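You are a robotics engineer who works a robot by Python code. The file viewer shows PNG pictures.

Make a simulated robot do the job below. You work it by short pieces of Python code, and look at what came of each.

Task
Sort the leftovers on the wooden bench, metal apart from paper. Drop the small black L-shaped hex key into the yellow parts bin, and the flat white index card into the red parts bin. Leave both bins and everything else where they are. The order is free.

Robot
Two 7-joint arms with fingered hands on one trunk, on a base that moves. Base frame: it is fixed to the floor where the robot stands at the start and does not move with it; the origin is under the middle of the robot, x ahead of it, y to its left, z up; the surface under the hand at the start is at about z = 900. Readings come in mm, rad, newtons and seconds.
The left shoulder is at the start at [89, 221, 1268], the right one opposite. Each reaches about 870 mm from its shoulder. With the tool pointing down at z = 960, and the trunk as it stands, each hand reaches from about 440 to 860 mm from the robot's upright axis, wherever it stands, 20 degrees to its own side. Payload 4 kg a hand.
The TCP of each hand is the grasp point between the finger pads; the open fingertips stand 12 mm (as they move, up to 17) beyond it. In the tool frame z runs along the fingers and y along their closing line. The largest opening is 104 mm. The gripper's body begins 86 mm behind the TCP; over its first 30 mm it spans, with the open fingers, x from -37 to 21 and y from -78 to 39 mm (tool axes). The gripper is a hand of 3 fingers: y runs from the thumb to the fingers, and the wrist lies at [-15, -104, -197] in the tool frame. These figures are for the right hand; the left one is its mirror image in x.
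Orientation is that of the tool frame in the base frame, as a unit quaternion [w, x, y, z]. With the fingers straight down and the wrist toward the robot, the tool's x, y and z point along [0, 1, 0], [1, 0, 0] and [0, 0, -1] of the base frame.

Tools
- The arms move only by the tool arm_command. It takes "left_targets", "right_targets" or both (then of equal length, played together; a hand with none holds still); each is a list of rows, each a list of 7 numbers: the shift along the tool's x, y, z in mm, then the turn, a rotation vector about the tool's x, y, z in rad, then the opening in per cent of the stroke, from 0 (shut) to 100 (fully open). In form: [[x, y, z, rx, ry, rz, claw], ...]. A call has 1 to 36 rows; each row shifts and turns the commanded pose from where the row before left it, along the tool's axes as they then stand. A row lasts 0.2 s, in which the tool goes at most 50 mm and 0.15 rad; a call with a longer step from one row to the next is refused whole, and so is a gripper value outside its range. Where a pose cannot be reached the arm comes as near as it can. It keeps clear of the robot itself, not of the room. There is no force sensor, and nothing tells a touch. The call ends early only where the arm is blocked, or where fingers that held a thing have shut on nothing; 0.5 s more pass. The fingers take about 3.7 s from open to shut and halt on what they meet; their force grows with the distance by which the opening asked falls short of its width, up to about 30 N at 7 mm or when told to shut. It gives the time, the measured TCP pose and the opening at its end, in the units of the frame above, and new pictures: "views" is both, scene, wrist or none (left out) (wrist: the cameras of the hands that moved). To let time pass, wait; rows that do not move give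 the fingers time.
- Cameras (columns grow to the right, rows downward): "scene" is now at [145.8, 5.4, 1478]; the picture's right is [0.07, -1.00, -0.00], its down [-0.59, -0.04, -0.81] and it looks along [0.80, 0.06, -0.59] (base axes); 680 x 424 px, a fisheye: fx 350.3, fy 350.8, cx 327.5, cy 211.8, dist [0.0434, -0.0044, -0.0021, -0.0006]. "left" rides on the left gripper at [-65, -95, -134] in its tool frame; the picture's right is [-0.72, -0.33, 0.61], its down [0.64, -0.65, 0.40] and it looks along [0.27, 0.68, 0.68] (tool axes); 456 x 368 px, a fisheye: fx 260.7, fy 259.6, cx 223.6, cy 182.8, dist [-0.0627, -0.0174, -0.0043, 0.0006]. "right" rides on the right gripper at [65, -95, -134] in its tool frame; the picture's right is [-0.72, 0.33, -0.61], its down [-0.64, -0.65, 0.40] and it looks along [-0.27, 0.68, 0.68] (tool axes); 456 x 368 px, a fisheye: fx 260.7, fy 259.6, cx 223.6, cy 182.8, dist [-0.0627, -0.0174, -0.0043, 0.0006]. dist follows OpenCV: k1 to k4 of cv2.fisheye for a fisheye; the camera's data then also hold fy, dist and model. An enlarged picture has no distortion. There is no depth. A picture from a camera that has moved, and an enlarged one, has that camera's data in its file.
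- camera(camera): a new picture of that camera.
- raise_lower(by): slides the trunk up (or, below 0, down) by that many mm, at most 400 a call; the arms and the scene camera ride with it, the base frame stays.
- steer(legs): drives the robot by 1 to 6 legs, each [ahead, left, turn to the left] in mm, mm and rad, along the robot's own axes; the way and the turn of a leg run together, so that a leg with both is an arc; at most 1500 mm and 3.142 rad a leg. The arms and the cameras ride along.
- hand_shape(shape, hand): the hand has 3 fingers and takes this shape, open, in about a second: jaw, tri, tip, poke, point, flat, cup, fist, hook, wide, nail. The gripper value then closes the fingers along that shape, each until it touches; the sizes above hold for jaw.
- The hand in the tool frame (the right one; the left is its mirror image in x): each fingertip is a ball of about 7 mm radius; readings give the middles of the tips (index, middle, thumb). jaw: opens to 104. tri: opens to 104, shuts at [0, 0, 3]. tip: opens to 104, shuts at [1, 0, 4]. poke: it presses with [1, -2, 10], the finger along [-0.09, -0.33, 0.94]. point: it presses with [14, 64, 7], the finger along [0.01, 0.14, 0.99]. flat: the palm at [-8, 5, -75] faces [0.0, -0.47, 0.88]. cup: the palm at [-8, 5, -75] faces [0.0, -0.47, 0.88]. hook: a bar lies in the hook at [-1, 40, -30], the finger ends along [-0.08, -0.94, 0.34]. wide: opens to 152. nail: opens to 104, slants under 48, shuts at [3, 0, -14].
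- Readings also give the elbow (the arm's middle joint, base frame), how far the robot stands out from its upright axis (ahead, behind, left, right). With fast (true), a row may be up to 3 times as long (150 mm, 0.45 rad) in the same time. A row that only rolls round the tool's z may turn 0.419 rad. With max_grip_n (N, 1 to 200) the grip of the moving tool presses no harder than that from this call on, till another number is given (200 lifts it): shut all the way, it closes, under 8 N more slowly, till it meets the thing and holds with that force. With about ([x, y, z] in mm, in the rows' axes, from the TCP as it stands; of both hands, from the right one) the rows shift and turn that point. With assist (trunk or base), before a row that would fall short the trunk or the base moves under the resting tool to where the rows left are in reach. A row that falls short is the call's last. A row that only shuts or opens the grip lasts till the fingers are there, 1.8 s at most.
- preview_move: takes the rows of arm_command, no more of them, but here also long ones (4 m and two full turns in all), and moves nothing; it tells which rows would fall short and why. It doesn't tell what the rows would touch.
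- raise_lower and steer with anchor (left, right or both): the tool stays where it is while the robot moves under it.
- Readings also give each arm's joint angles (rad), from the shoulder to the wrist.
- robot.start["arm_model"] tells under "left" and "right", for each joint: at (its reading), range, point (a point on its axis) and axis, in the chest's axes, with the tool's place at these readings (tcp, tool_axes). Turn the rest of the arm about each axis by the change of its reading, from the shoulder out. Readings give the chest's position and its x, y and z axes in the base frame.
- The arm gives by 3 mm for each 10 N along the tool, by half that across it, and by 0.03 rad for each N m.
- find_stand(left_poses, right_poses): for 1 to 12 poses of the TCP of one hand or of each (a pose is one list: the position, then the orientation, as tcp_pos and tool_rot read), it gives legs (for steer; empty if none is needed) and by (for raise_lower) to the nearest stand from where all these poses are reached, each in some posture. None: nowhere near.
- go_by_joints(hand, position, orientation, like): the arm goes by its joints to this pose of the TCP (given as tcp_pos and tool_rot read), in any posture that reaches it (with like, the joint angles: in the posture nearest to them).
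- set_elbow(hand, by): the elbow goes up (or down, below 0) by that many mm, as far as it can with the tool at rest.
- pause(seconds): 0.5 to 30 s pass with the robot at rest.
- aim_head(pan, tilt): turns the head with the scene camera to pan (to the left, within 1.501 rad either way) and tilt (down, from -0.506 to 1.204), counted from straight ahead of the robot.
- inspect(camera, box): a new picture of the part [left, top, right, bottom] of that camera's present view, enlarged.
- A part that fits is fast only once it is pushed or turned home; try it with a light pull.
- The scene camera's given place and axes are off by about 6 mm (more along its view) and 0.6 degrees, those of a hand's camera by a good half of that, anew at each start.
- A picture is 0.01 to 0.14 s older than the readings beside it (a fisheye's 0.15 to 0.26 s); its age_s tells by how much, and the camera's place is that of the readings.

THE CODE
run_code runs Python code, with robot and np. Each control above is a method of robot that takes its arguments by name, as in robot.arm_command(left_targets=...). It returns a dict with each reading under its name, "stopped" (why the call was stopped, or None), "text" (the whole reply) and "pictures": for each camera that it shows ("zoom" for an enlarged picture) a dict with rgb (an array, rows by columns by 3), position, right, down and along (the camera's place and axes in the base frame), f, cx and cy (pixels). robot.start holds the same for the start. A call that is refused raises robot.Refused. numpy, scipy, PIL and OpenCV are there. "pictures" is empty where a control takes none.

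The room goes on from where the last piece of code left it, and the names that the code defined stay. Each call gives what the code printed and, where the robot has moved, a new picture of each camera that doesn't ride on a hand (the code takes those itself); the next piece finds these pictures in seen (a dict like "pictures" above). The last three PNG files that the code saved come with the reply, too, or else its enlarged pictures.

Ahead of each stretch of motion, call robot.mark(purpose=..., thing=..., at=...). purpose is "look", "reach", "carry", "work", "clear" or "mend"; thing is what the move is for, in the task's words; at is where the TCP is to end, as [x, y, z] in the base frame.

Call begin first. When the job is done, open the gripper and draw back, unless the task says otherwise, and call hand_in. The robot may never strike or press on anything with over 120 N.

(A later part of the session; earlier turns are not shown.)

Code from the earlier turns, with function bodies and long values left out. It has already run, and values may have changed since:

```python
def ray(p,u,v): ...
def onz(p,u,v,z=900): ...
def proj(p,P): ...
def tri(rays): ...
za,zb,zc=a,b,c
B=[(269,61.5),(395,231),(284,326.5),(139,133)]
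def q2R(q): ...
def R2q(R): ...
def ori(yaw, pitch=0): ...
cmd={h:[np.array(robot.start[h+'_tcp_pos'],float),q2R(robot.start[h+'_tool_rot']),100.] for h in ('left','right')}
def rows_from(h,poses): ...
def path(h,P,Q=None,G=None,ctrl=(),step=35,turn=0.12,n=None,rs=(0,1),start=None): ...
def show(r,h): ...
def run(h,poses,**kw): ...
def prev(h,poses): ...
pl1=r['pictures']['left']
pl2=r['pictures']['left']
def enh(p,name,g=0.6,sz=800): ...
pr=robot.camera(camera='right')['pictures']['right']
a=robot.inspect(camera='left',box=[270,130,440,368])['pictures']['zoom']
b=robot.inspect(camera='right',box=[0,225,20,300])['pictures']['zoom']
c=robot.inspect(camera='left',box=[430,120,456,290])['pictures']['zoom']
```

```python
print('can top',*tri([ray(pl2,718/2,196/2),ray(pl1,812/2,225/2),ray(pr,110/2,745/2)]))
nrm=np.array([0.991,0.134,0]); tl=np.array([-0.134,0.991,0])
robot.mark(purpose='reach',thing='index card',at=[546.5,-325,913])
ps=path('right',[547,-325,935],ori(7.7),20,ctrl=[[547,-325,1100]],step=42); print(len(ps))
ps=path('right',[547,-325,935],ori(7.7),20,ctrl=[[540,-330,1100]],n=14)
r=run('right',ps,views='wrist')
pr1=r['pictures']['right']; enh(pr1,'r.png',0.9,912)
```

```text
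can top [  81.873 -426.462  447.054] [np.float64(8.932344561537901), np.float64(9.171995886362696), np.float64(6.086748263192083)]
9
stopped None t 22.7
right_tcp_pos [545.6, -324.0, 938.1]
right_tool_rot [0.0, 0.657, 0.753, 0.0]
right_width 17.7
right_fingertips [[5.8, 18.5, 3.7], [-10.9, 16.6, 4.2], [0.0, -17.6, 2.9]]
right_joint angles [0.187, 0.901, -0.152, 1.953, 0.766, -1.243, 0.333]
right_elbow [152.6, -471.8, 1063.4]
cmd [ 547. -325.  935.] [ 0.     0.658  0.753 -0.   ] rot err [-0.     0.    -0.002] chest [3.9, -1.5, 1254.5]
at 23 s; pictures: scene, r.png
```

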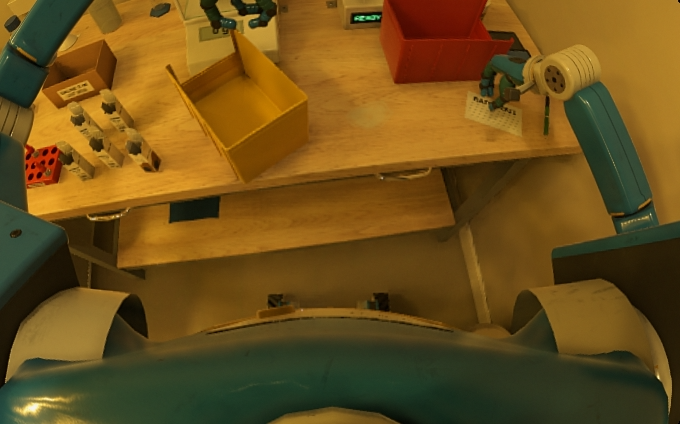

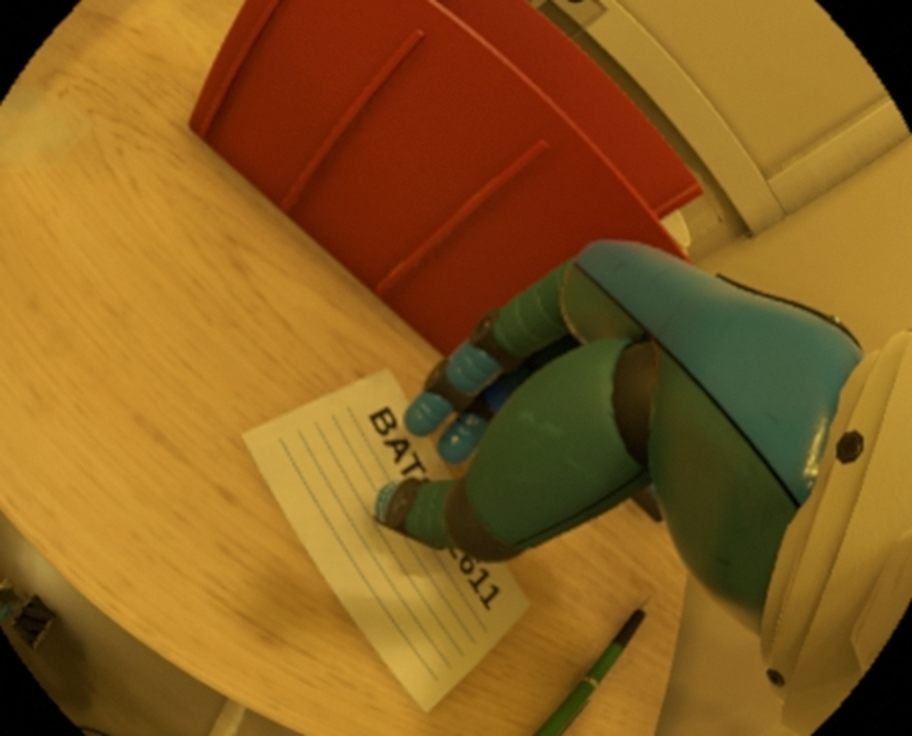

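```python
zd=robot.inspect(camera='right',box=[105,170,285,368])['pictures']['zoom']
zs4=robot.inspect(camera='scene',box=[450,50,560,170])['pictures']['zoom']
for b_,c_ in zip(B,[(388,369),(529,603),(427,712),(243,435)]):
    print(*tri([ray(zb,*b_),ray(pr1,c_[0]/2-.25,c_[1]/2-.25)]),onz(pr1,c_[0]/2-.25,c_[1]/2-.25,901))
```

```text
[ 589.377 -296.475  905.043] [np.float64(0.12940674592732562), np.float64(0.12940674592751736)] [ 592.861 -297.14   901.   ]
[ 551.194 -416.398  903.145] [np.float64(0.6868251679728621), np.float64(0.6868251679730071)] [ 553.259 -418.004  901.   ]
[ 479.142 -392.553  904.748] [np.float64(0.4390687955150213), np.float64(0.439068795514968)] [ 480.406 -395.234  901.   ]
[ 517.649 -272.924  908.526] [np.float64(0.47603486736235173), np.float64(0.4760348673623565)] [ 520.889 -273.337  901.   ]
at 23 s; pictures: 070_zoom.png, 071_zoom.png
```

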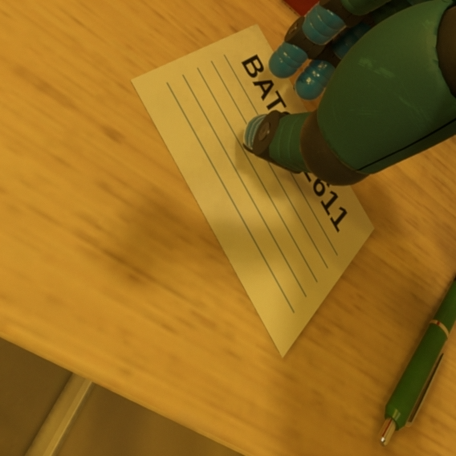

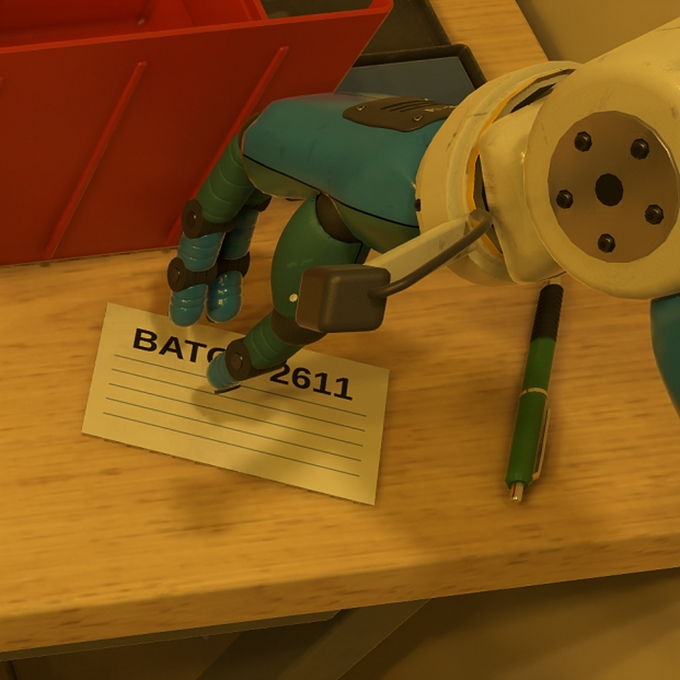

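```python
for z in (901,904):
    print(z,[onz(zd,*uv,z)@nrm for uv in [(0,334),(247,456),(283,357)]])
ps=[(np.array([547,-325,z]),ori(7.7),20) for z in (926,918,913,910.5,909.)]
r=run('right',ps)
zd2=robot.inspect(camera='right',box=[165,180,265,280])['pictures']['zoom']
zs4=robot.inspect(camera='scene',box=[455,75,535,150])['pictures']['zoom']
```

```text
901 [np.float64(394.3640034203435), np.float64(393.18842760612995), np.float64(422.82725298465715)]
904 [np.float64(394.50650423800863), np.float64(393.3515646288427), np.float64(422.47010635531853)]
stopped None t 24.2
right_tcp_pos [546.9, -324.6, 914.6]
right_tool_rot [0.0, 0.657, 0.753, 0.001]
right_width 20.7
right_fingertips [[6.0, 16.6, 4.1], [-10.9, 16.6, 4.2], [0.0, -17.6, 2.9]]
right_joint angles [0.168, 0.876, -0.175, 1.916, 0.735, -1.189, 0.316]
right_elbow [145.6, -465.6, 1054.4]
cmd [ 547. -325.  909.] [0.    0.658 0.753 0.   ] rot err [-0.002  0.001 -0.002] chest [1.3, 0.4, 1253.7]
at 24 s; pictures: scene, 073_zoom.png, 074_zoom.png
```

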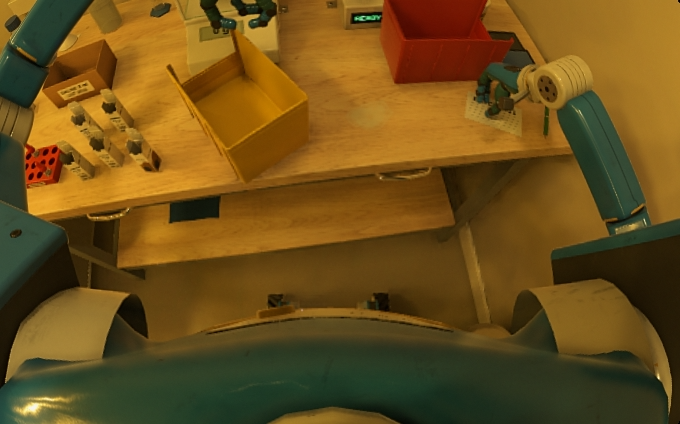

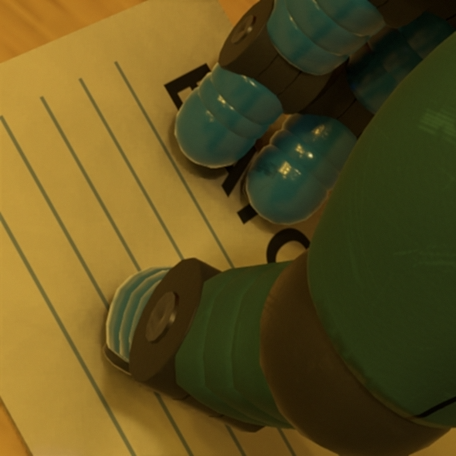

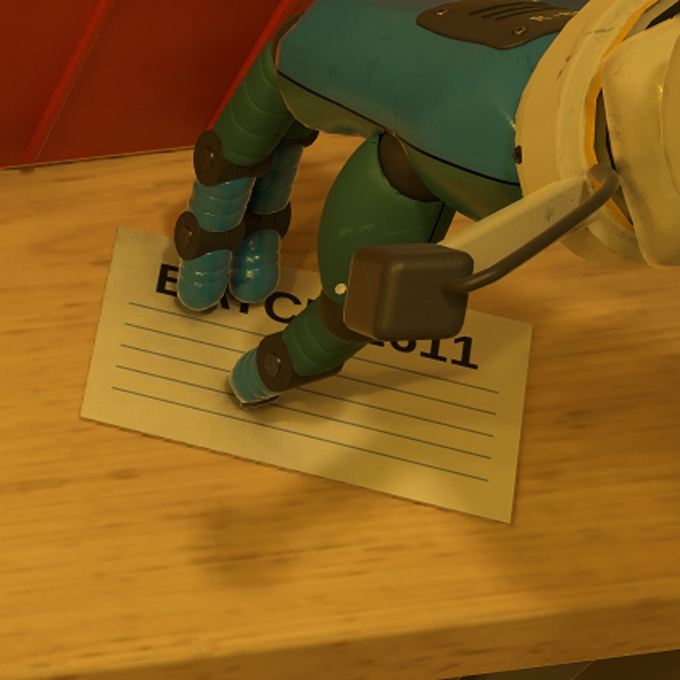

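```python
p0=np.array([547,-325,909.])
robot.mark(purpose='work',thing='index card',at=list(map(float,p0-74*nrm)))
ps=[(p0-d*nrm,ori(7.7),20) for d in (4,11,19,27,35)]
r=run('right',ps)
zd2=robot.inspect(camera='right',box=[105,170,285,368])['pictures']['zoom']
zs4=robot.inspect(camera='scene',box=[450,70,560,180])['pictures']['zoom']
```

```text
stopped None t 25.7
right_tcp_pos [510.5, -328.8, 914.9]
right_tool_rot [0.0, 0.656, 0.754, 0.0]
right_width 21.3
right_fingertips [[6.0, 16.6, 4.1], [-10.5, 17.9, 3.8], [0.4, -19.0, 3.5]]
right_joint angles [0.052, 0.911, -0.124, 2.026, 0.737, -1.182, 0.339]
right_elbow [114.7, -472.3, 1056.3]
cmd [ 512.315 -329.69   909.   ] [0.    0.658 0.753 0.   ] rot err [ 0.     0.    -0.004] chest [3.2, 0.3, 1253.7]
at 26 s; pictures: scene, 077_zoom.png, 078_zoom.png
```

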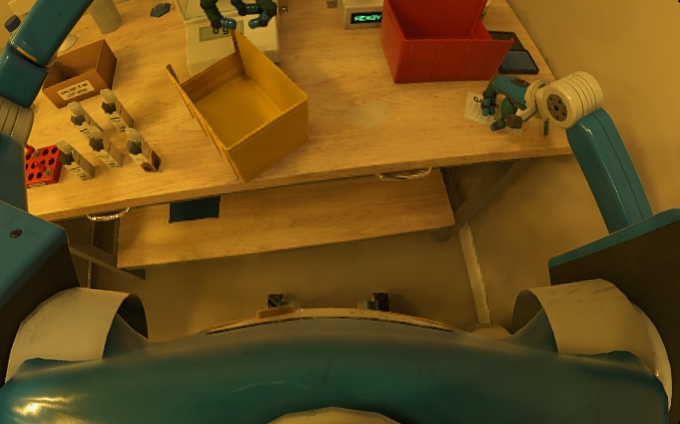

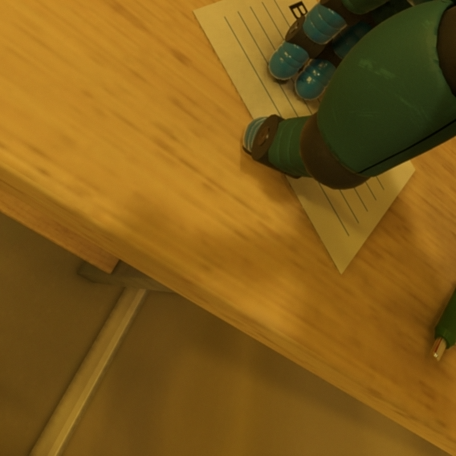

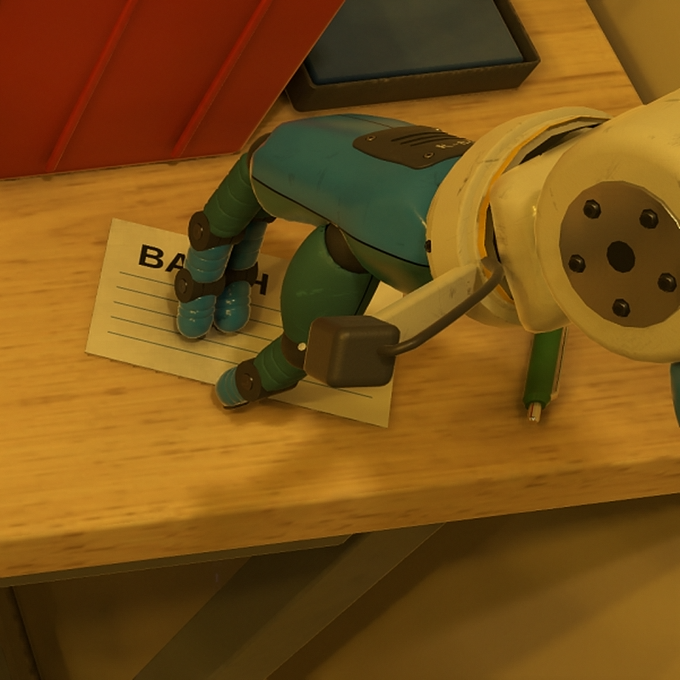

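```python
pl=robot.camera(camera='left')['pictures']['left']
u,v=proj(pl,[515,-329,910]); print(u,v)
e1=robot.inspect(camera='left',box=[int(u-25),int(v-25),int(u+25),int(v+25)])['pictures']['zoom']; enh(e1,'a.png',0.8,912)
e2=robot.inspect(camera='right',box=[175,190,255,270])['pictures']['zoom']; enh(e2,'b.png',0.8,912)
e3=robot.inspect(camera='scene',box=[462,86,522,140])['pictures']['zoom']; enh(e3,'c.png',0.8,1020)
```

```text
216.59260966323149 106.19899444491152
at 26 s; pictures: a.png, b.png, c.png
```

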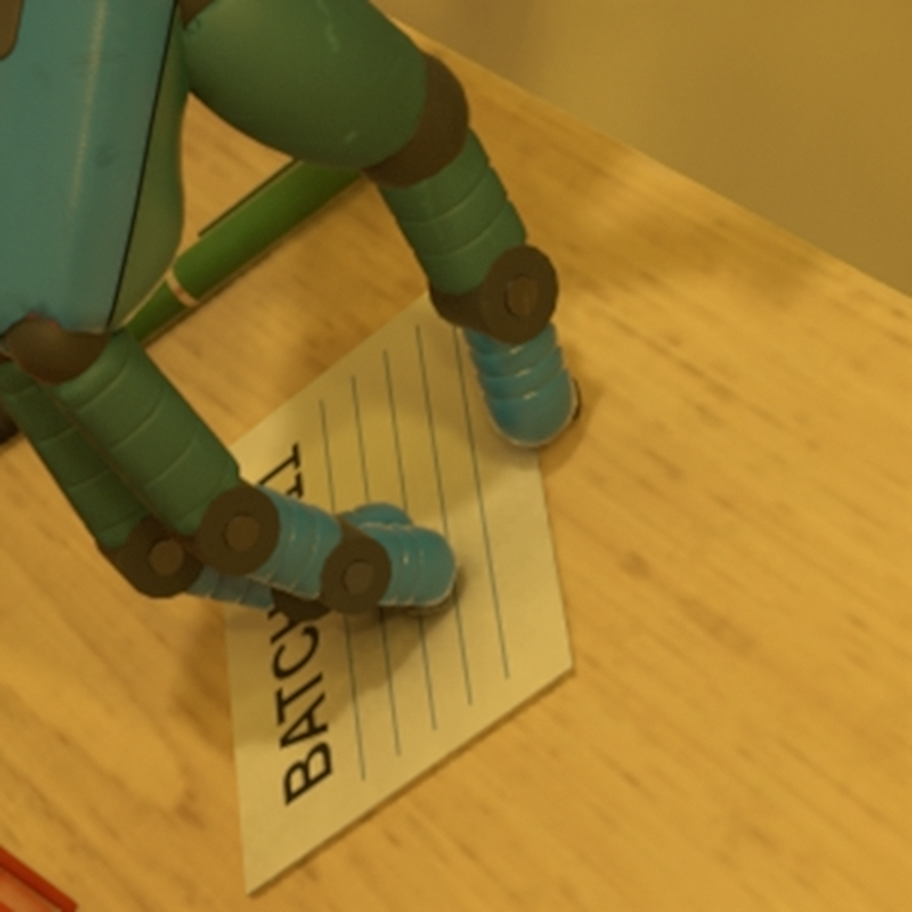

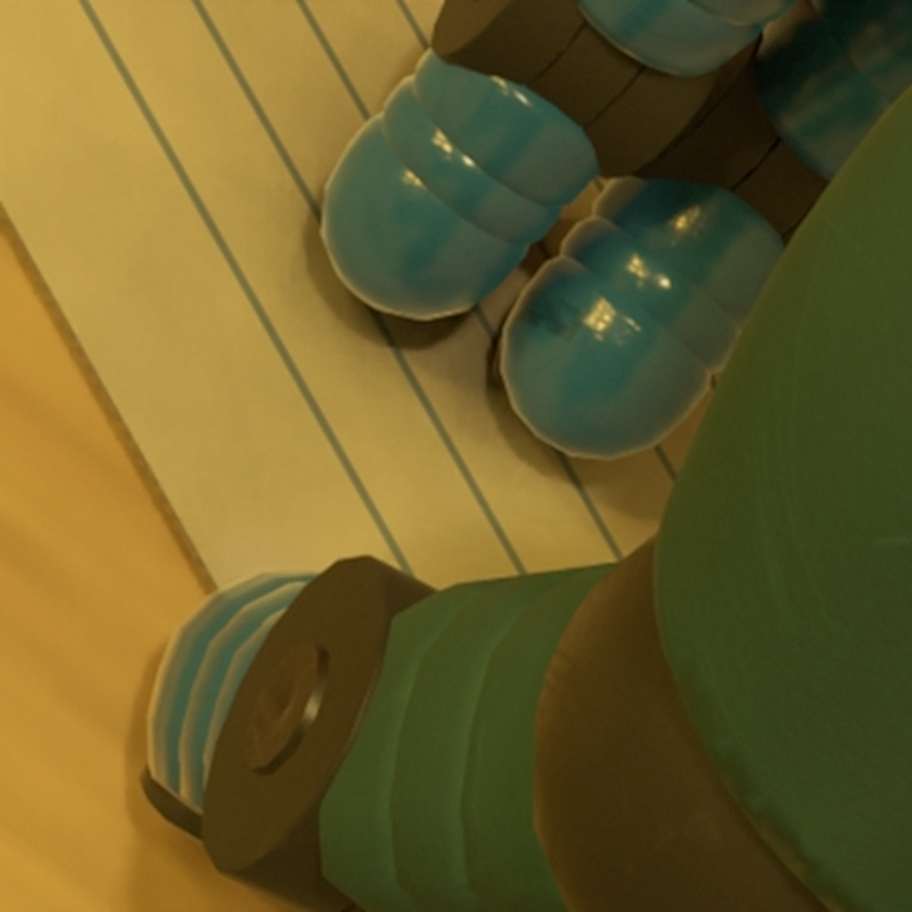

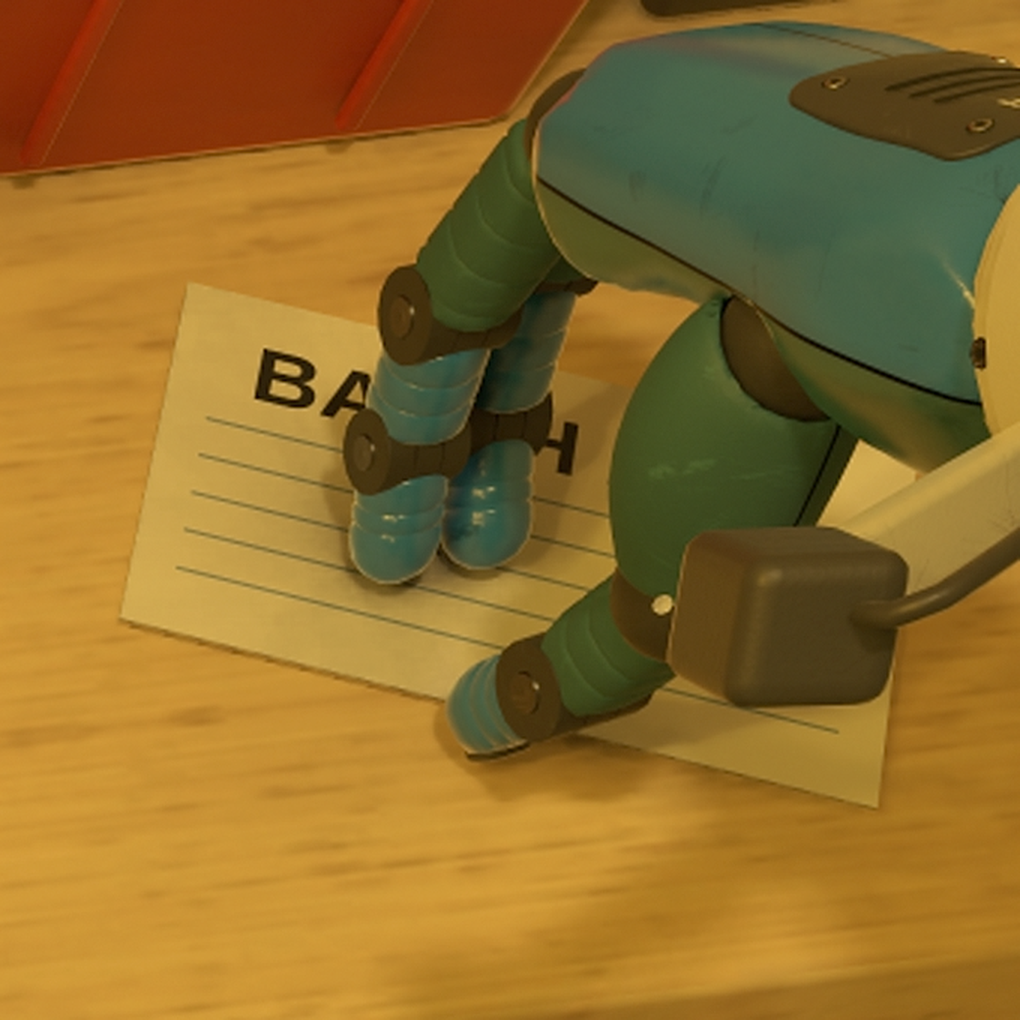

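```python
for n,a_,b_ in [('farleft',(248,895),(188,282)),('nearleft',(572,666),(120,617)),('thumb',(531,402),(486,716)),('index',(418,568),(392,542))]:
    print(n,*tri([ray(e1,a_[0]/2,a_[1]/2),ray(e3,b_[0]/1.5,b_[1]/1.5)]))
print('index R', *tri([ray(e1,418/2,568/2),ray(e2,420/2,222/2)]))
print(e1['f'],e3['f'],e2['f'], 42/1.5/e3['f']*np.dot(np.array([527,-321,910])-e3['position'],e3['along']))
print(r['text'])
```

```text
farleft [ 590.997 -297.369  898.414] [np.float64(4.084898581219176), np.float64(4.084898581219322)]
nearleft [ 519.344 -274.534  898.751] [np.float64(4.239205898798584), np.float64(4.239205898798509)]
thumb [ 494.833 -329.153  906.462] [np.float64(5.288097293145381), np.float64(5.288097293145479)]
index [ 529.407 -319.341  906.177] [np.float64(4.561051604983495), np.float64(4.561051604983488)]
index R [ 530.672 -320.745  907.435] [np.float64(2.399971069790457), np.float64(2.3999710697904173)]
1701.1 2536.7 1385.3 7.048927866913709
time: 25.7
left_tcp_pos: [537.1, 120.5, 1102.5]
left_tool_rot: [0.002, 1.0, -0.017, -0.001]
left_width: 16.1
left_shape: nail
left_fingertips: [[-2.4, 15.9, -13.1], [7.9, -3.9, -47.5], [-2.9, -16.0, -15.5]]
left_joint angles: [0.993, 0.93, -0.632, 1.698, 1.796, -1.45, -0.73]
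left_elbow: [325.7, 428.6, 1193.9]
right_tcp_pos: [510.5, -328.8, 914.9]
right_tool_rot: [0.0, 0.656, 0.754, 0.0]
right_width: 21.3
right_shape: jaw
right_fingertips: [[6.0, 16.6, 4.1], [-10.5, 17.9, 3.8], [0.4, -19.0, 3.5]]
right_joint angles: [0.052, 0.911, -0.124, 2.026, 0.737, -1.182, 0.339]
right_elbow: [114.7, -472.3, 1056.3]
right joints allow a turn about the tool's z of: [2.094, -3.491]
trunk travel left (down, up): [-671.0, 269.0]
robot x, y, heading: [3.4, -1.3, -0.001]
stands out: [609.0, 304.0, 506.0, 555.0]
chest position: [3.2, 0.3, 1253.7]
chest axes: [[1.0, 0.0, -0.002], [0.0, 1.0, 0.0002], [0.002, -0.0002, 1.0]]
head pan, tilt: [-0.002, 1.201]
at 26 s; pictures: none, as the robot has not moved
```

```python
robot.mark(purpose='mend',thing='index card',at=[545,-338,910])
ps=path('right',[522,-336,938],ori(7.7,15),20,ctrl=[[512,-330,930]],step=15,turn=0.08)
r=run('right',ps)
r=robot.hand_shape(shape='poke',hand='right'); cmd['right'][2]=100.; show(r,'right')
u,v=proj(pl,[515,-335,950])
e1=robot.inspect(camera='left',box=[int(u-35),int(v-35),int(u+35),int(v+35)])['pictures']['zoom']; enh(e1,'a.png',0.8,912)
e2=robot.inspect(camera='right',box=[155,160,285,290])['pictures']['zoom']; enh(e2,'b.png',0.8,912)
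```

```text
stopped None t 27.8
right_tcp_pos [522.4, -335.8, 941.1]
right_tool_rot [0.087, 0.652, 0.747, 0.098]
right_width 21.7
right_fingertips [[6.0, 16.6, 4.1], [-10.7, 17.2, 4.1], [0.4, -19.0, 3.5]]
right_joint angles [-0.098, 0.871, -0.016, 2.11, 0.641, -0.935, 0.319]
right_elbow [72.8, -469.9, 1047.9]
cmd [ 522. -336.  938.] [0.086 0.652 0.747 0.098] rot err [-0.001 -0.002 -0.001] chest [3.4, 0.0, 1253.7]
stopped None t 29.4
right_tcp_pos [522.4, -335.7, 941.2]
right_tool_rot [0.087, 0.652, 0.747, 0.098]
right_width 0.1
right_fingertips [[1.8, 2.9, 4.3], [-9.0, -3.6, -41.3], [10.4, 1.8, -38.5]]
right_joint angles [-0.098, 0.871, -0.016, 2.11, 0.641, -0.935, 0.319]
right_elbow [72.8, -469.9, 1047.9]
cmd [ 522. -336.  938.] [0.086 0.652 0.747 0.098] rot err [-0.001 -0.002 -0.001] chest [3.3, 0.0, 1253.7]
at 29 s; pictures: scene, a.png, b.png
```

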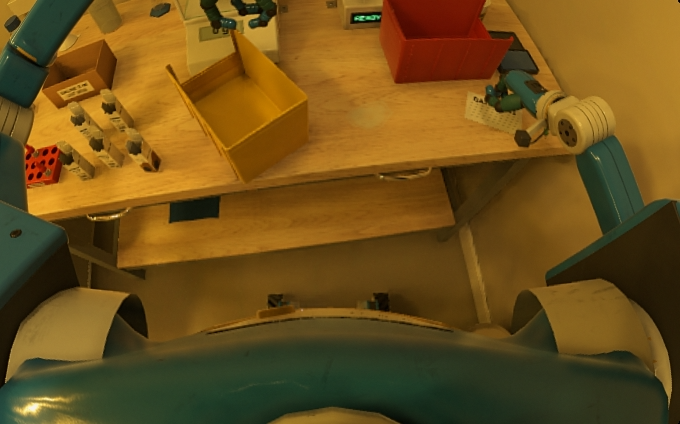

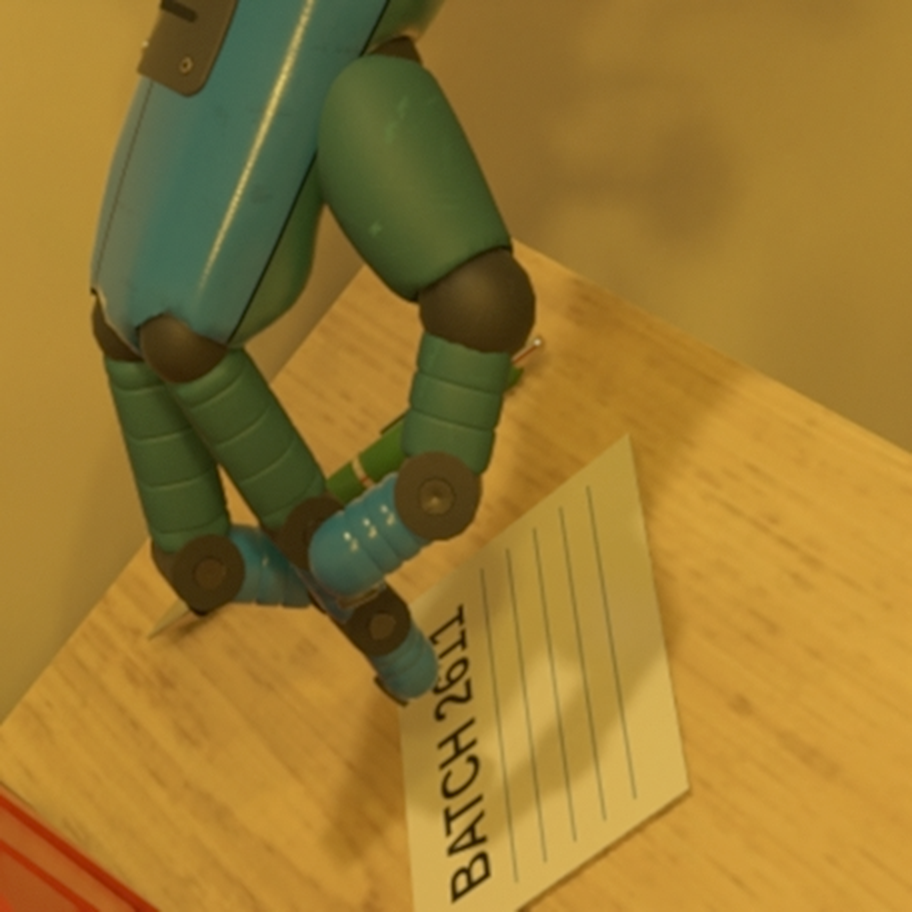

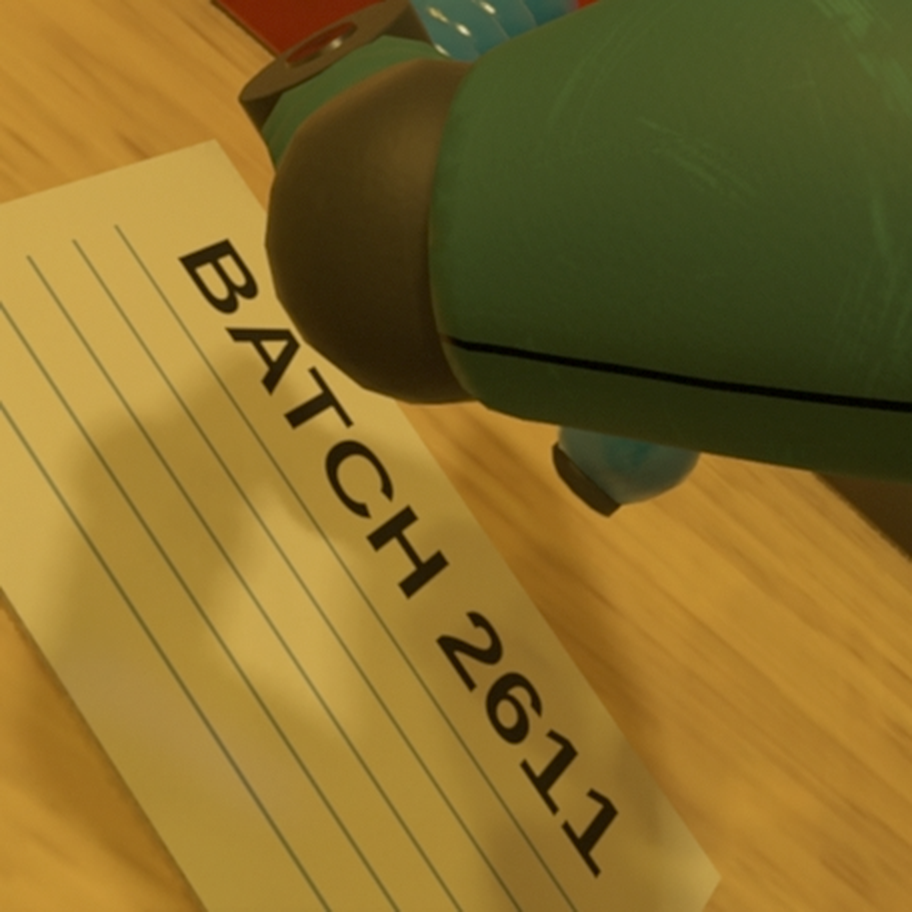

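```python
p0=np.array([542,-342.5,907.3])
robot.mark(purpose='work',thing='index card',at=list(map(float,p0-75*nrm)))
Qd=ori(7.7,25)
ps=path('right',p0+[0,0,5],Qd,100,ctrl=[[542,-342.5,935]],step=12,turn=0.06)
ps+=[(p0+[0,0,2],Qd,100),(p0,Qd,100)]
ps+=[(p0-d*nrm,Qd,100) for d in (2,7,13,20)]
r=run('right',ps)
zd2=robot.inspect(camera='right',box=[105,170,285,368])['pictures']['zoom']
u,v=proj(pl,[515,-335,915])
e1=robot.inspect(camera='left',box=[int(u-35),int(v-35),int(u+35),int(v+35)])['pictures']['zoom']
zs4=robot.inspect(camera='scene',box=[450,70,560,180])['pictures']['zoom']
```

```text
stopped None t 31.9
right_tcp_pos [521.8, -343.8, 910.0]
right_tool_rot [0.141, 0.642, 0.736, 0.163]
right_width 0.1
right_fingertips [[2.3, 2.4, 3.8], [-9.2, -4.3, -47.1], [6.1, -2.7, -40.6]]
right_joint angles [-0.225, 0.784, -0.01, 2.051, 0.562, -0.625, 0.237]
right_elbow [32.1, -450.2, 1027.9]
cmd [ 522.18 -345.18  907.3 ] [0.142 0.642 0.735 0.163] rot err [ 0.002  0.003 -0.001] chest [3.0, 0.2, 1253.7]
at 32 s; pictures: scene, 090_zoom.png, 091_zoom.png, 092_zoom.png
```

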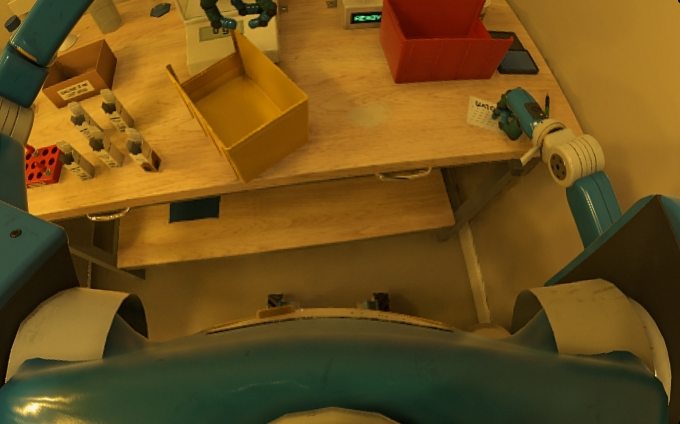

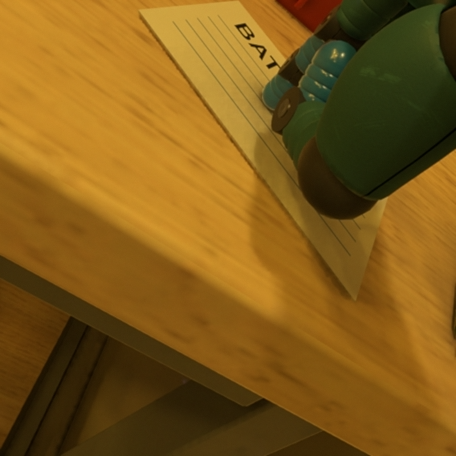

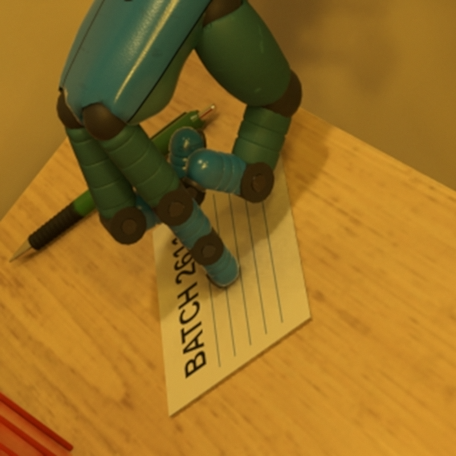

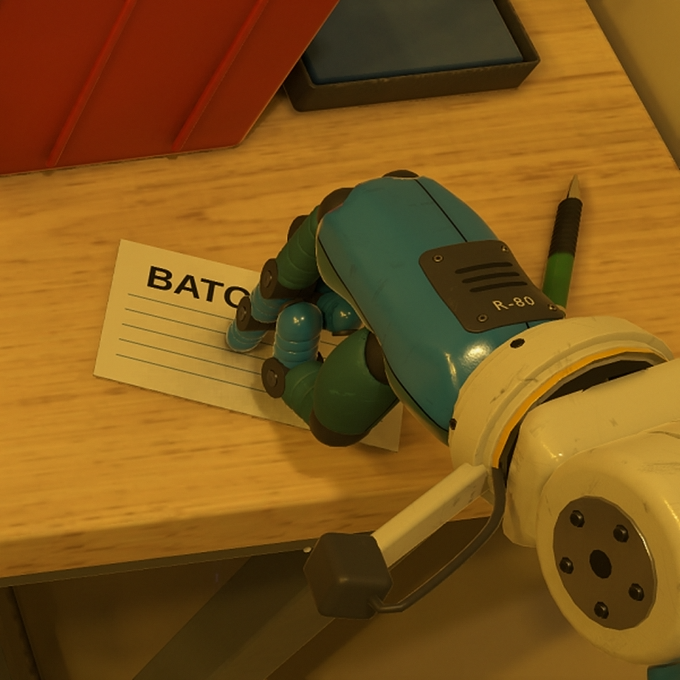

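```python
def nt(P): return np.array([P@nrm,P@tl])
for uv in [(121,239),(93,374),(398,450),(0,543),(400,493)]: print(nt(onz(zs4,*uv,901)))
print('before',[nt(onz(zs4,*uv,901)) for uv in [(113,218),(85,352),(388,427)]])
print('tip',nt(onz(zs4,245,338,908)))
ps=[(p0-d*nrm+[0,0,-1],Qd,100) for d in (21,26,34,43,52,60)]
r=run('right',ps)
zd2=robot.inspect(camera='right',box=[105,170,285,368])['pictures']['zoom']
u,v=proj(pl,[480,-345,915])
e1=robot.inspect(camera='left',box=[int(u-35),int(v-35),int(u+35),int(v+35)])['pictures']['zoom']
zs4=robot.inspect(camera='scene',box=[450,80,560,190])['pictures']['zoom']
```

```text
[ 527.36  -369.031]
[ 460.604 -336.691]
[ 407.363 -450.096]
[ 387.051 -276.542]
[ 387.607 -443.567]
before [array([ 538.959, -368.92 ]), array([ 471.852, -336.536]), array([ 418.625, -449.995])]
tip [ 464.868 -400.649]
stopped None t 33.9
right_tcp_pos [482.8, -349.4, 911.0]
right_tool_rot [0.142, 0.641, 0.736, 0.165]
right_width 0.1
right_fingertips [[3.0, -0.8, 1.9], [-9.2, -4.3, -47.1], [6.1, -2.7, -40.6]]
right_joint angles [-0.363, 0.799, 0.042, 2.135, 0.574, -0.578, 0.236]
right_elbow [-7.8, -453.2, 1041.0]
cmd [ 482.54 -350.54  906.3 ] [0.142 0.642 0.735 0.163] rot err [-0.003  0.004 -0.002] chest [1.3, 0.6, 1254.8]
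at 34 s; pictures: scene, 095_zoom.png, 096_zoom.png, 097_zoom.png
```

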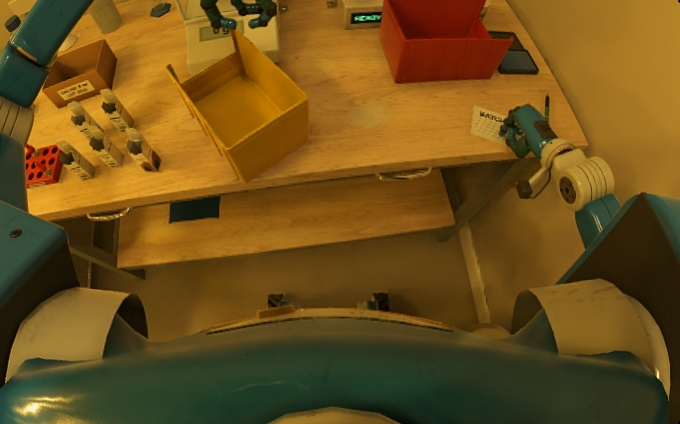

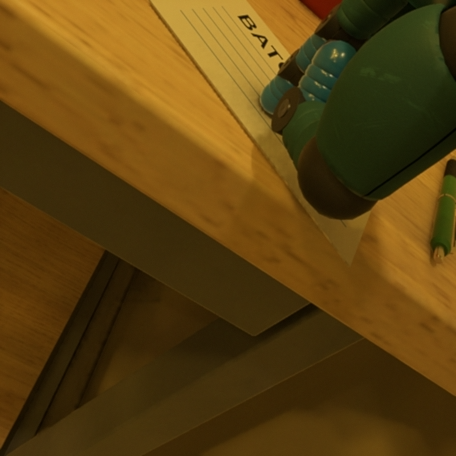

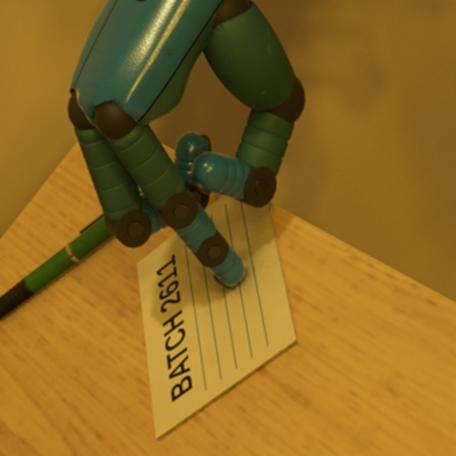

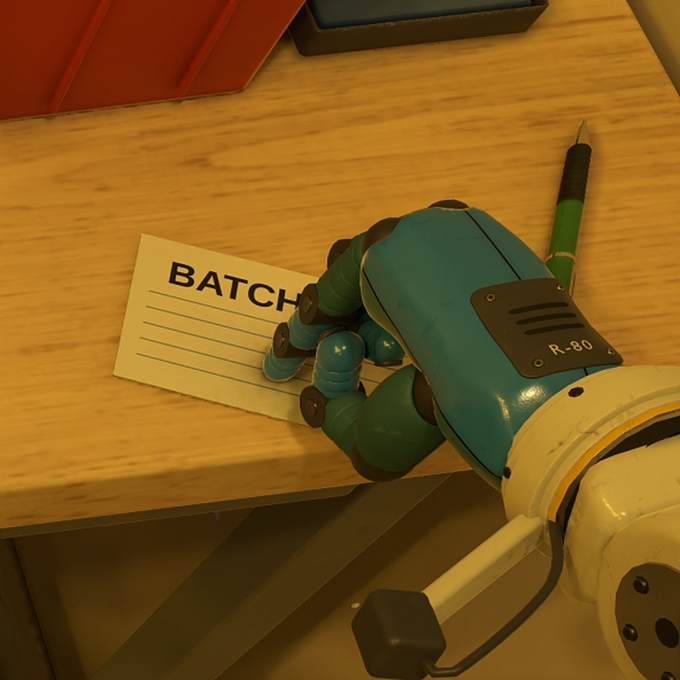

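```python
def card_from(FL,NL):
    s=(FL-NL); s/=np.linalg.norm(s); l=np.array([s[1],-s[0]]); m=(FL+NL)/2
    return dict(c=m+63.3*l,NR=NL+126.6*l,FR=FL+126.6*l,ang=np.degrees(np.arctan2(s[1],s[0])))
FL,NL=[nt(onz(zs4,*uv,901)) for uv in [(141,234),(112,375)]]
print(FL,NL,card_from(FL,NL),'edge',nt(onz(zs4,0,497,901)),nt(onz(zs4,300,458,901)))
print('tip',nt(onz(zs4,280,364,908)))
P=np.array(r['right_tcp_pos']);Q=q2R(r['right_tool_rot']);W=P+Q.apply(r['right_fingertips'][0]);print(W,nt(W))
print('R corner',nt(onz(zd2,350,265,903)), 'edge',nt(onz(zd2,0,20,903)),nt(onz(zd2,456,322,903)))
```

```text
[ 501.218 -368.765] [ 434.391 -335.996] {'c': array([ 439.936, -409.216]), 'NR': array([ 378.653, -449.666]), 'FR': array([ 445.48 , -482.435]), 'ang': np.float64(-26.12106743435396)} edge [ 385.269 -275.639] [ 386.364 -398.935]
tip [ 426.024 -400.544]
[ 482.468 -346.412  908.948] [ 431.707 -407.945]
R corner [ 380.58  -451.993] edge [ 380.741 -317.452] [ 388.269 -516.349]
at 34 s; pictures: none, as the robot has not moved
```

```python
def W_(n,t,z): return n*nrm+t*tl+np.array([0,0,z])
Qd=ori(7.7,35)
p0=W_(469.5,-410.5,906.5)
robot.mark(purpose='work',thing='index card',at=list(map(float,p0-45*nrm)))
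c0=cmd['right'][0]
ps=path('right',p0+[0,0,4],Qd,100,ctrl=[c0+[0,0,24],p0+[0,0,24]],step=11,turn=0.06,rs=(0.15,0.9))
ps+=[(p0+[0,0,1.5],Qd,100),(p0,Qd,100)]
ps+=[(p0-d*nrm,Qd,100) for d in (1,5,11,17,23,29,35)]
r=run('right',ps)
def look_card():
    global zd2,e1,zs4
    zd2=robot.inspect(camera='right',box=[105,170,285,368])['pictures']['zoom']
    u,v=proj(pl,[465,-350,915])
    e1=robot.inspect(camera='left',box=[int(u-35),int(v-35),int(u+35),int(v+35)])['pictures']['zoom']
    zs4=robot.inspect(camera='scene',box=[450,80,560,190])['pictures']['zoom']
look_card()
```

```text
stopped None t 37.5
right_tcp_pos [486.7, -347.0, 908.7]
right_tool_rot [0.197, 0.628, 0.718, 0.226]
right_width 0.1
right_fingertips [[1.9, 3.0, 3.5], [-9.2, -4.3, -47.1], [5.4, -3.9, -41.0]]
right_joint angles [-0.415, 0.724, 0.028, 2.093, 0.517, -0.337, 0.187]
right_elbow [-27.1, -434.1, 1030.7]
cmd [ 485.597 -348.582  906.5  ] [0.198 0.628 0.718 0.226] rot err [0.002 0.    0.001] chest [1.6, 0.1, 1254.7]
at 38 s; pictures: scene, 100_zoom.png, 101_zoom.png, 102_zoom.png
```

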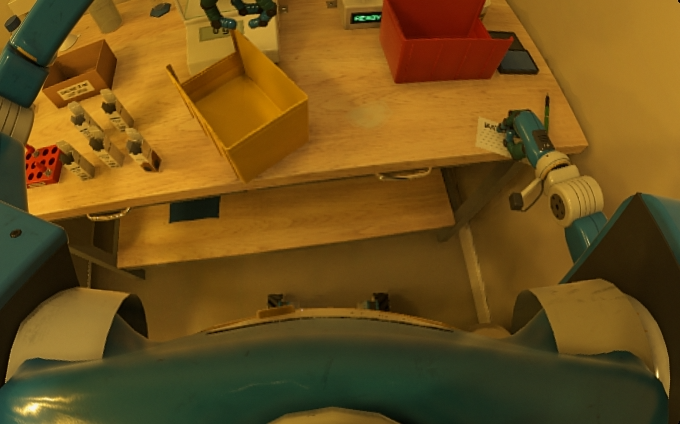

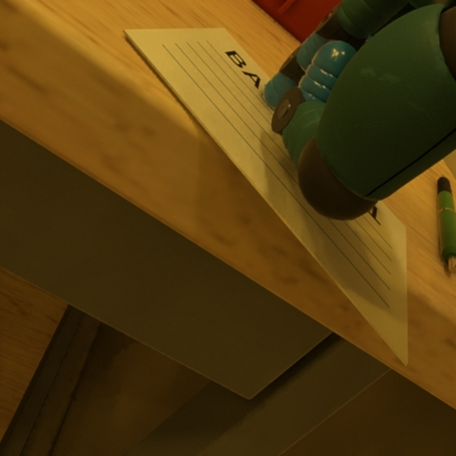

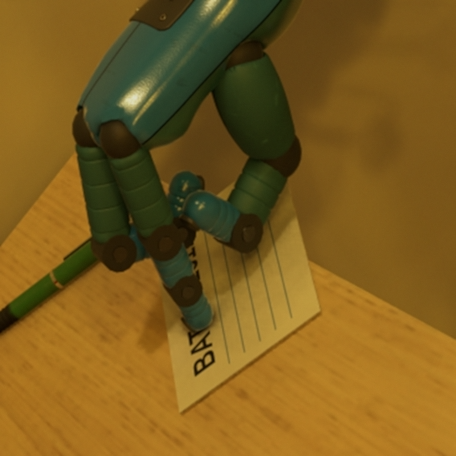

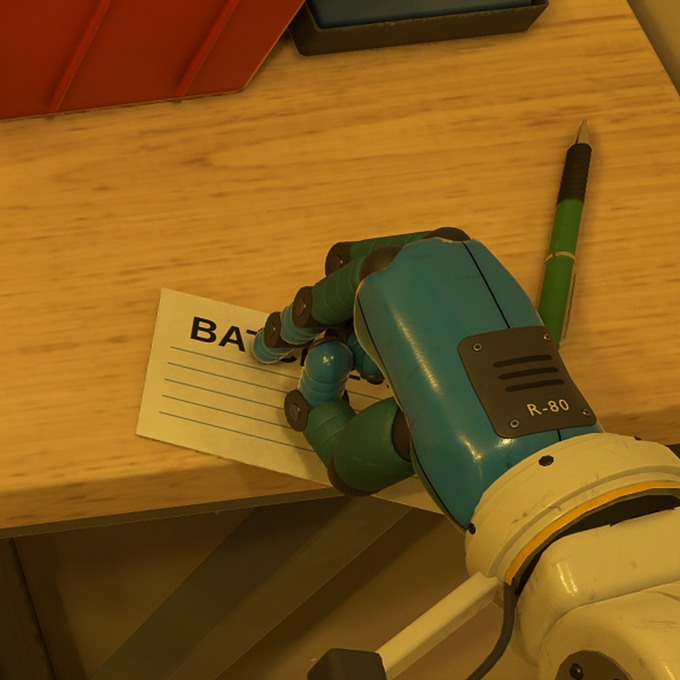

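```python
FL,NL=[nt(onz(zs4,*uv,901)) for uv in [(162,288),(135,434)]]
print(FL,NL,card_from(FL,NL),'edge',nt(onz(zs4,0,497,901)),nt(onz(zs4,230,467,901)))
for z in (900,901.5,903): print(z,'R',[nt(onz(zd2,*uv,z)) for uv in [(125,30),(407,363),(406,227)]], np.linalg.norm(onz(zd2,125,30,z)-onz(zd2,407,363,z)),np.linalg.norm(onz(zd2,406,227,z)-onz(zd2,407,363,z)))
print('lower edge',[(z,nt(onz(zd2,0,120,z))[0],nt(onz(zd2,456,407,z))[0],nt(onz(zs4,0,528,z))[0]) for z in (875,870,865,860)])
```

```text
[ 473.173 -369.35 ] [ 406.087 -337.186] {'c': array([ 412.264, -410.347]), 'NR': array([ 351.355, -451.344]), 'FR': array([ 418.441, -483.508]), 'ang': np.float64(-25.615108383024836)} edge [ 385.35  -275.867] [ 386.201 -370.101]
900 R [array([ 412.38 , -339.673]), array([ 355.325, -456.522]), array([ 426.28 , -491.585])] 130.0317474088949 79.14422665949506
901.5 R [array([ 409.331, -339.783]), array([ 353.585, -453.952]), array([ 422.912, -488.211])] 127.04936788116788 77.32899210308459
903 R [array([ 406.283, -339.893]), array([ 351.845, -451.382]), array([ 419.545, -484.837])] 124.06698835344096 75.51375754667416
lower edge [(875, np.float64(378.947378532285), np.float64(378.84886849770635), np.float64(384.6803078568485)), (870, np.float64(384.44947358384934), np.float64(384.3455149854113), np.float64(387.1428669611137)), (865, np.float64(389.9515686354138), np.float64(389.84216147311633), np.float64(389.6054260653788)), (860, np.float64(395.45366368697825), np.float64(395.3388079608213), np.float64(392.06798516964403))]
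at 38 s; pictures: none, as the robot has not moved
```

```python
Qp=ori(7.7,90)
ps1=[(p0-d*nrm,Qd,100) for d in (39,43.5)]
c0=ps1[-1][0]
ps2=path('right',W_(312,-446,903),Qp,100,ctrl=[c0+[0,0,50],W_(330,-440,950)],step=25,turn=0.11,rs=(0.15,1),start=ps1[-1])
print(len(ps2))
for P,Q,G in ps2:
    print(nt(P),round(P[2]),[ (round(nt(P+Q.apply(k))[0]),round((P+Q.apply(k))[2])) for k in ([2,3,4],[0,-30,-35],[0,-47,-65])])
pv=prev('right',ps1+ps2+[(W_(365,-446,901),Qp,100)])
```

```text
13
[ 425.401 -410.704] 913 [(430, 912), (381, 925), (350, 939)]
[ 422.831 -411.494] 921 [(428, 919), (378, 932), (347, 947)]
[ 417.439 -413.154] 928 [(422, 927), (372, 938), (341, 952)]
[ 408.828 -415.806] 935 [(414, 934), (363, 940), (330, 951)]
[ 397.184 -419.396] 939 [(402, 939), (351, 940), (317, 947)]
[ 383.246 -423.701] 941 [(388, 941), (337, 937), (303, 941)]
[ 368.157 -428.372] 940 [(373, 941), (323, 931), (288, 931)]
[ 353.244 -433.002] 937 [(358, 938), (309, 923), (275, 919)]
[ 339.762 -437.205] 932 [(344, 933), (297, 913), (264, 906)]
[ 328.661 -440.687] 925 [(333, 927), (288, 902), (255, 892)]
[ 320.431 -443.292] 917 [(325, 919), (282, 891), (250, 878)]
[ 315.04  -445.023] 909 [(319, 912), (279, 881), (248, 866)]
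[ 312.012 -446.017] 903 [(316, 906), (277, 873), (247, 856)]
every row is in reach
right fingertips at the last pose, as now bent (base frame): [[425.0, -390.0, 907.0], [376.0, -408.0, 900.0], [380.0, -392.0, 900.0]]
at 38 s; pictures: scene
```

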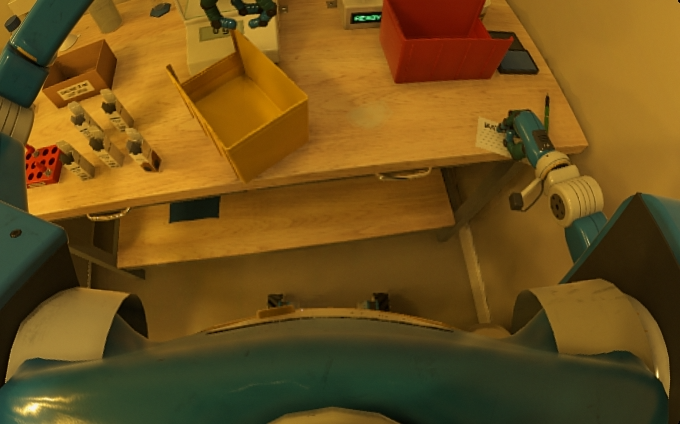

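```python
r=run('right',ps1)
robot.mark(purpose='reach',thing='index card',at=list(map(float,W_(365,-430,901))))
ps2=path('right',W_(315,-430,901),Qp,100,ctrl=[c0+[0,0,50],W_(330,-428,950)],step=25,turn=0.11,rs=(0.15,1))
r=run('right',ps2)
if not r['stopped']:
    r=robot.hand_shape(shape='jaw',hand='right'); show(r,'right')
pr2=robot.camera(camera='right')['pictures']['right']; enh(pr2,'r.png',0.8,912)
u,v=proj(pl,[410,-370,905])
e1=robot.inspect(camera='left',box=[int(u-40),int(v-40),int(u+40),int(v+40)])['pictures']['zoom']; enh(e1,'a.png',0.8,912)
zs4=robot.inspect(camera='scene',box=[460,100,570,210])['pictures']['zoom']; enh(zs4,'b.png',0.8,680)
```

```text
stopped None t 38.3
right_tcp_pos [477.4, -348.5, 909.8]
right_tool_rot [0.196, 0.627, 0.719, 0.227]
right_width 0.1
right_fingertips [[3.1, -2.1, 2.5], [-9.2, -4.3, -47.1], [5.4, -3.9, -41.0]]
right_joint angles [-0.443, 0.73, 0.037, 2.11, 0.52, -0.326, 0.188]
right_elbow [-35.2, -432.8, 1036.0]
cmd [ 477.173 -349.721  906.5  ] [0.198 0.628 0.718 0.226] rot err [ 0.002  0.004 -0.001] chest [1.3, 0.4, 1254.7]
stopped None t 41.2
right_tcp_pos [369.9, -383.4, 901.5]
right_tool_rot [0.465, 0.465, 0.533, 0.532]
right_width 0.1
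right_fingertips [[3.1, -2.1, 2.5], [-9.2, -4.3, -47.1], [5.9, -2.8, -41.3]]
right_joint angles [-0.515, 0.536, -0.098, 1.482, 0.346, 1.288, 0.218]
right_elbow [-68.8, -377.9, 1006.4]
cmd [ 369.785 -383.92   901.   ] [0.465 0.465 0.532 0.532] rot err [ 0.001  0.001 -0.001] chest [2.4, 0.7, 1254.1]
stopped None t 42.1
right_tcp_pos [370.0, -383.2, 902.0]
right_tool_rot [0.466, 0.466, 0.532, 0.531]
right_width 97.2
right_fingertips [[5.0, 54.7, 4.6], [-11.0, 55.5, 3.6], [0.7, -57.2, 3.1]]
right_joint angles [-0.515, 0.536, -0.098, 1.484, 0.346, 1.285, 0.218]
right_elbow [-68.8, -377.9, 1006.4]
cmd [ 369.785 -383.92   901.   ] [0.465 0.465 0.532 0.532] rot err [ 0.001 -0.003 -0.001] chest [2.1, 0.9, 1254.1]
at 42 s; pictures: scene, r.png, a.png, b.png
```

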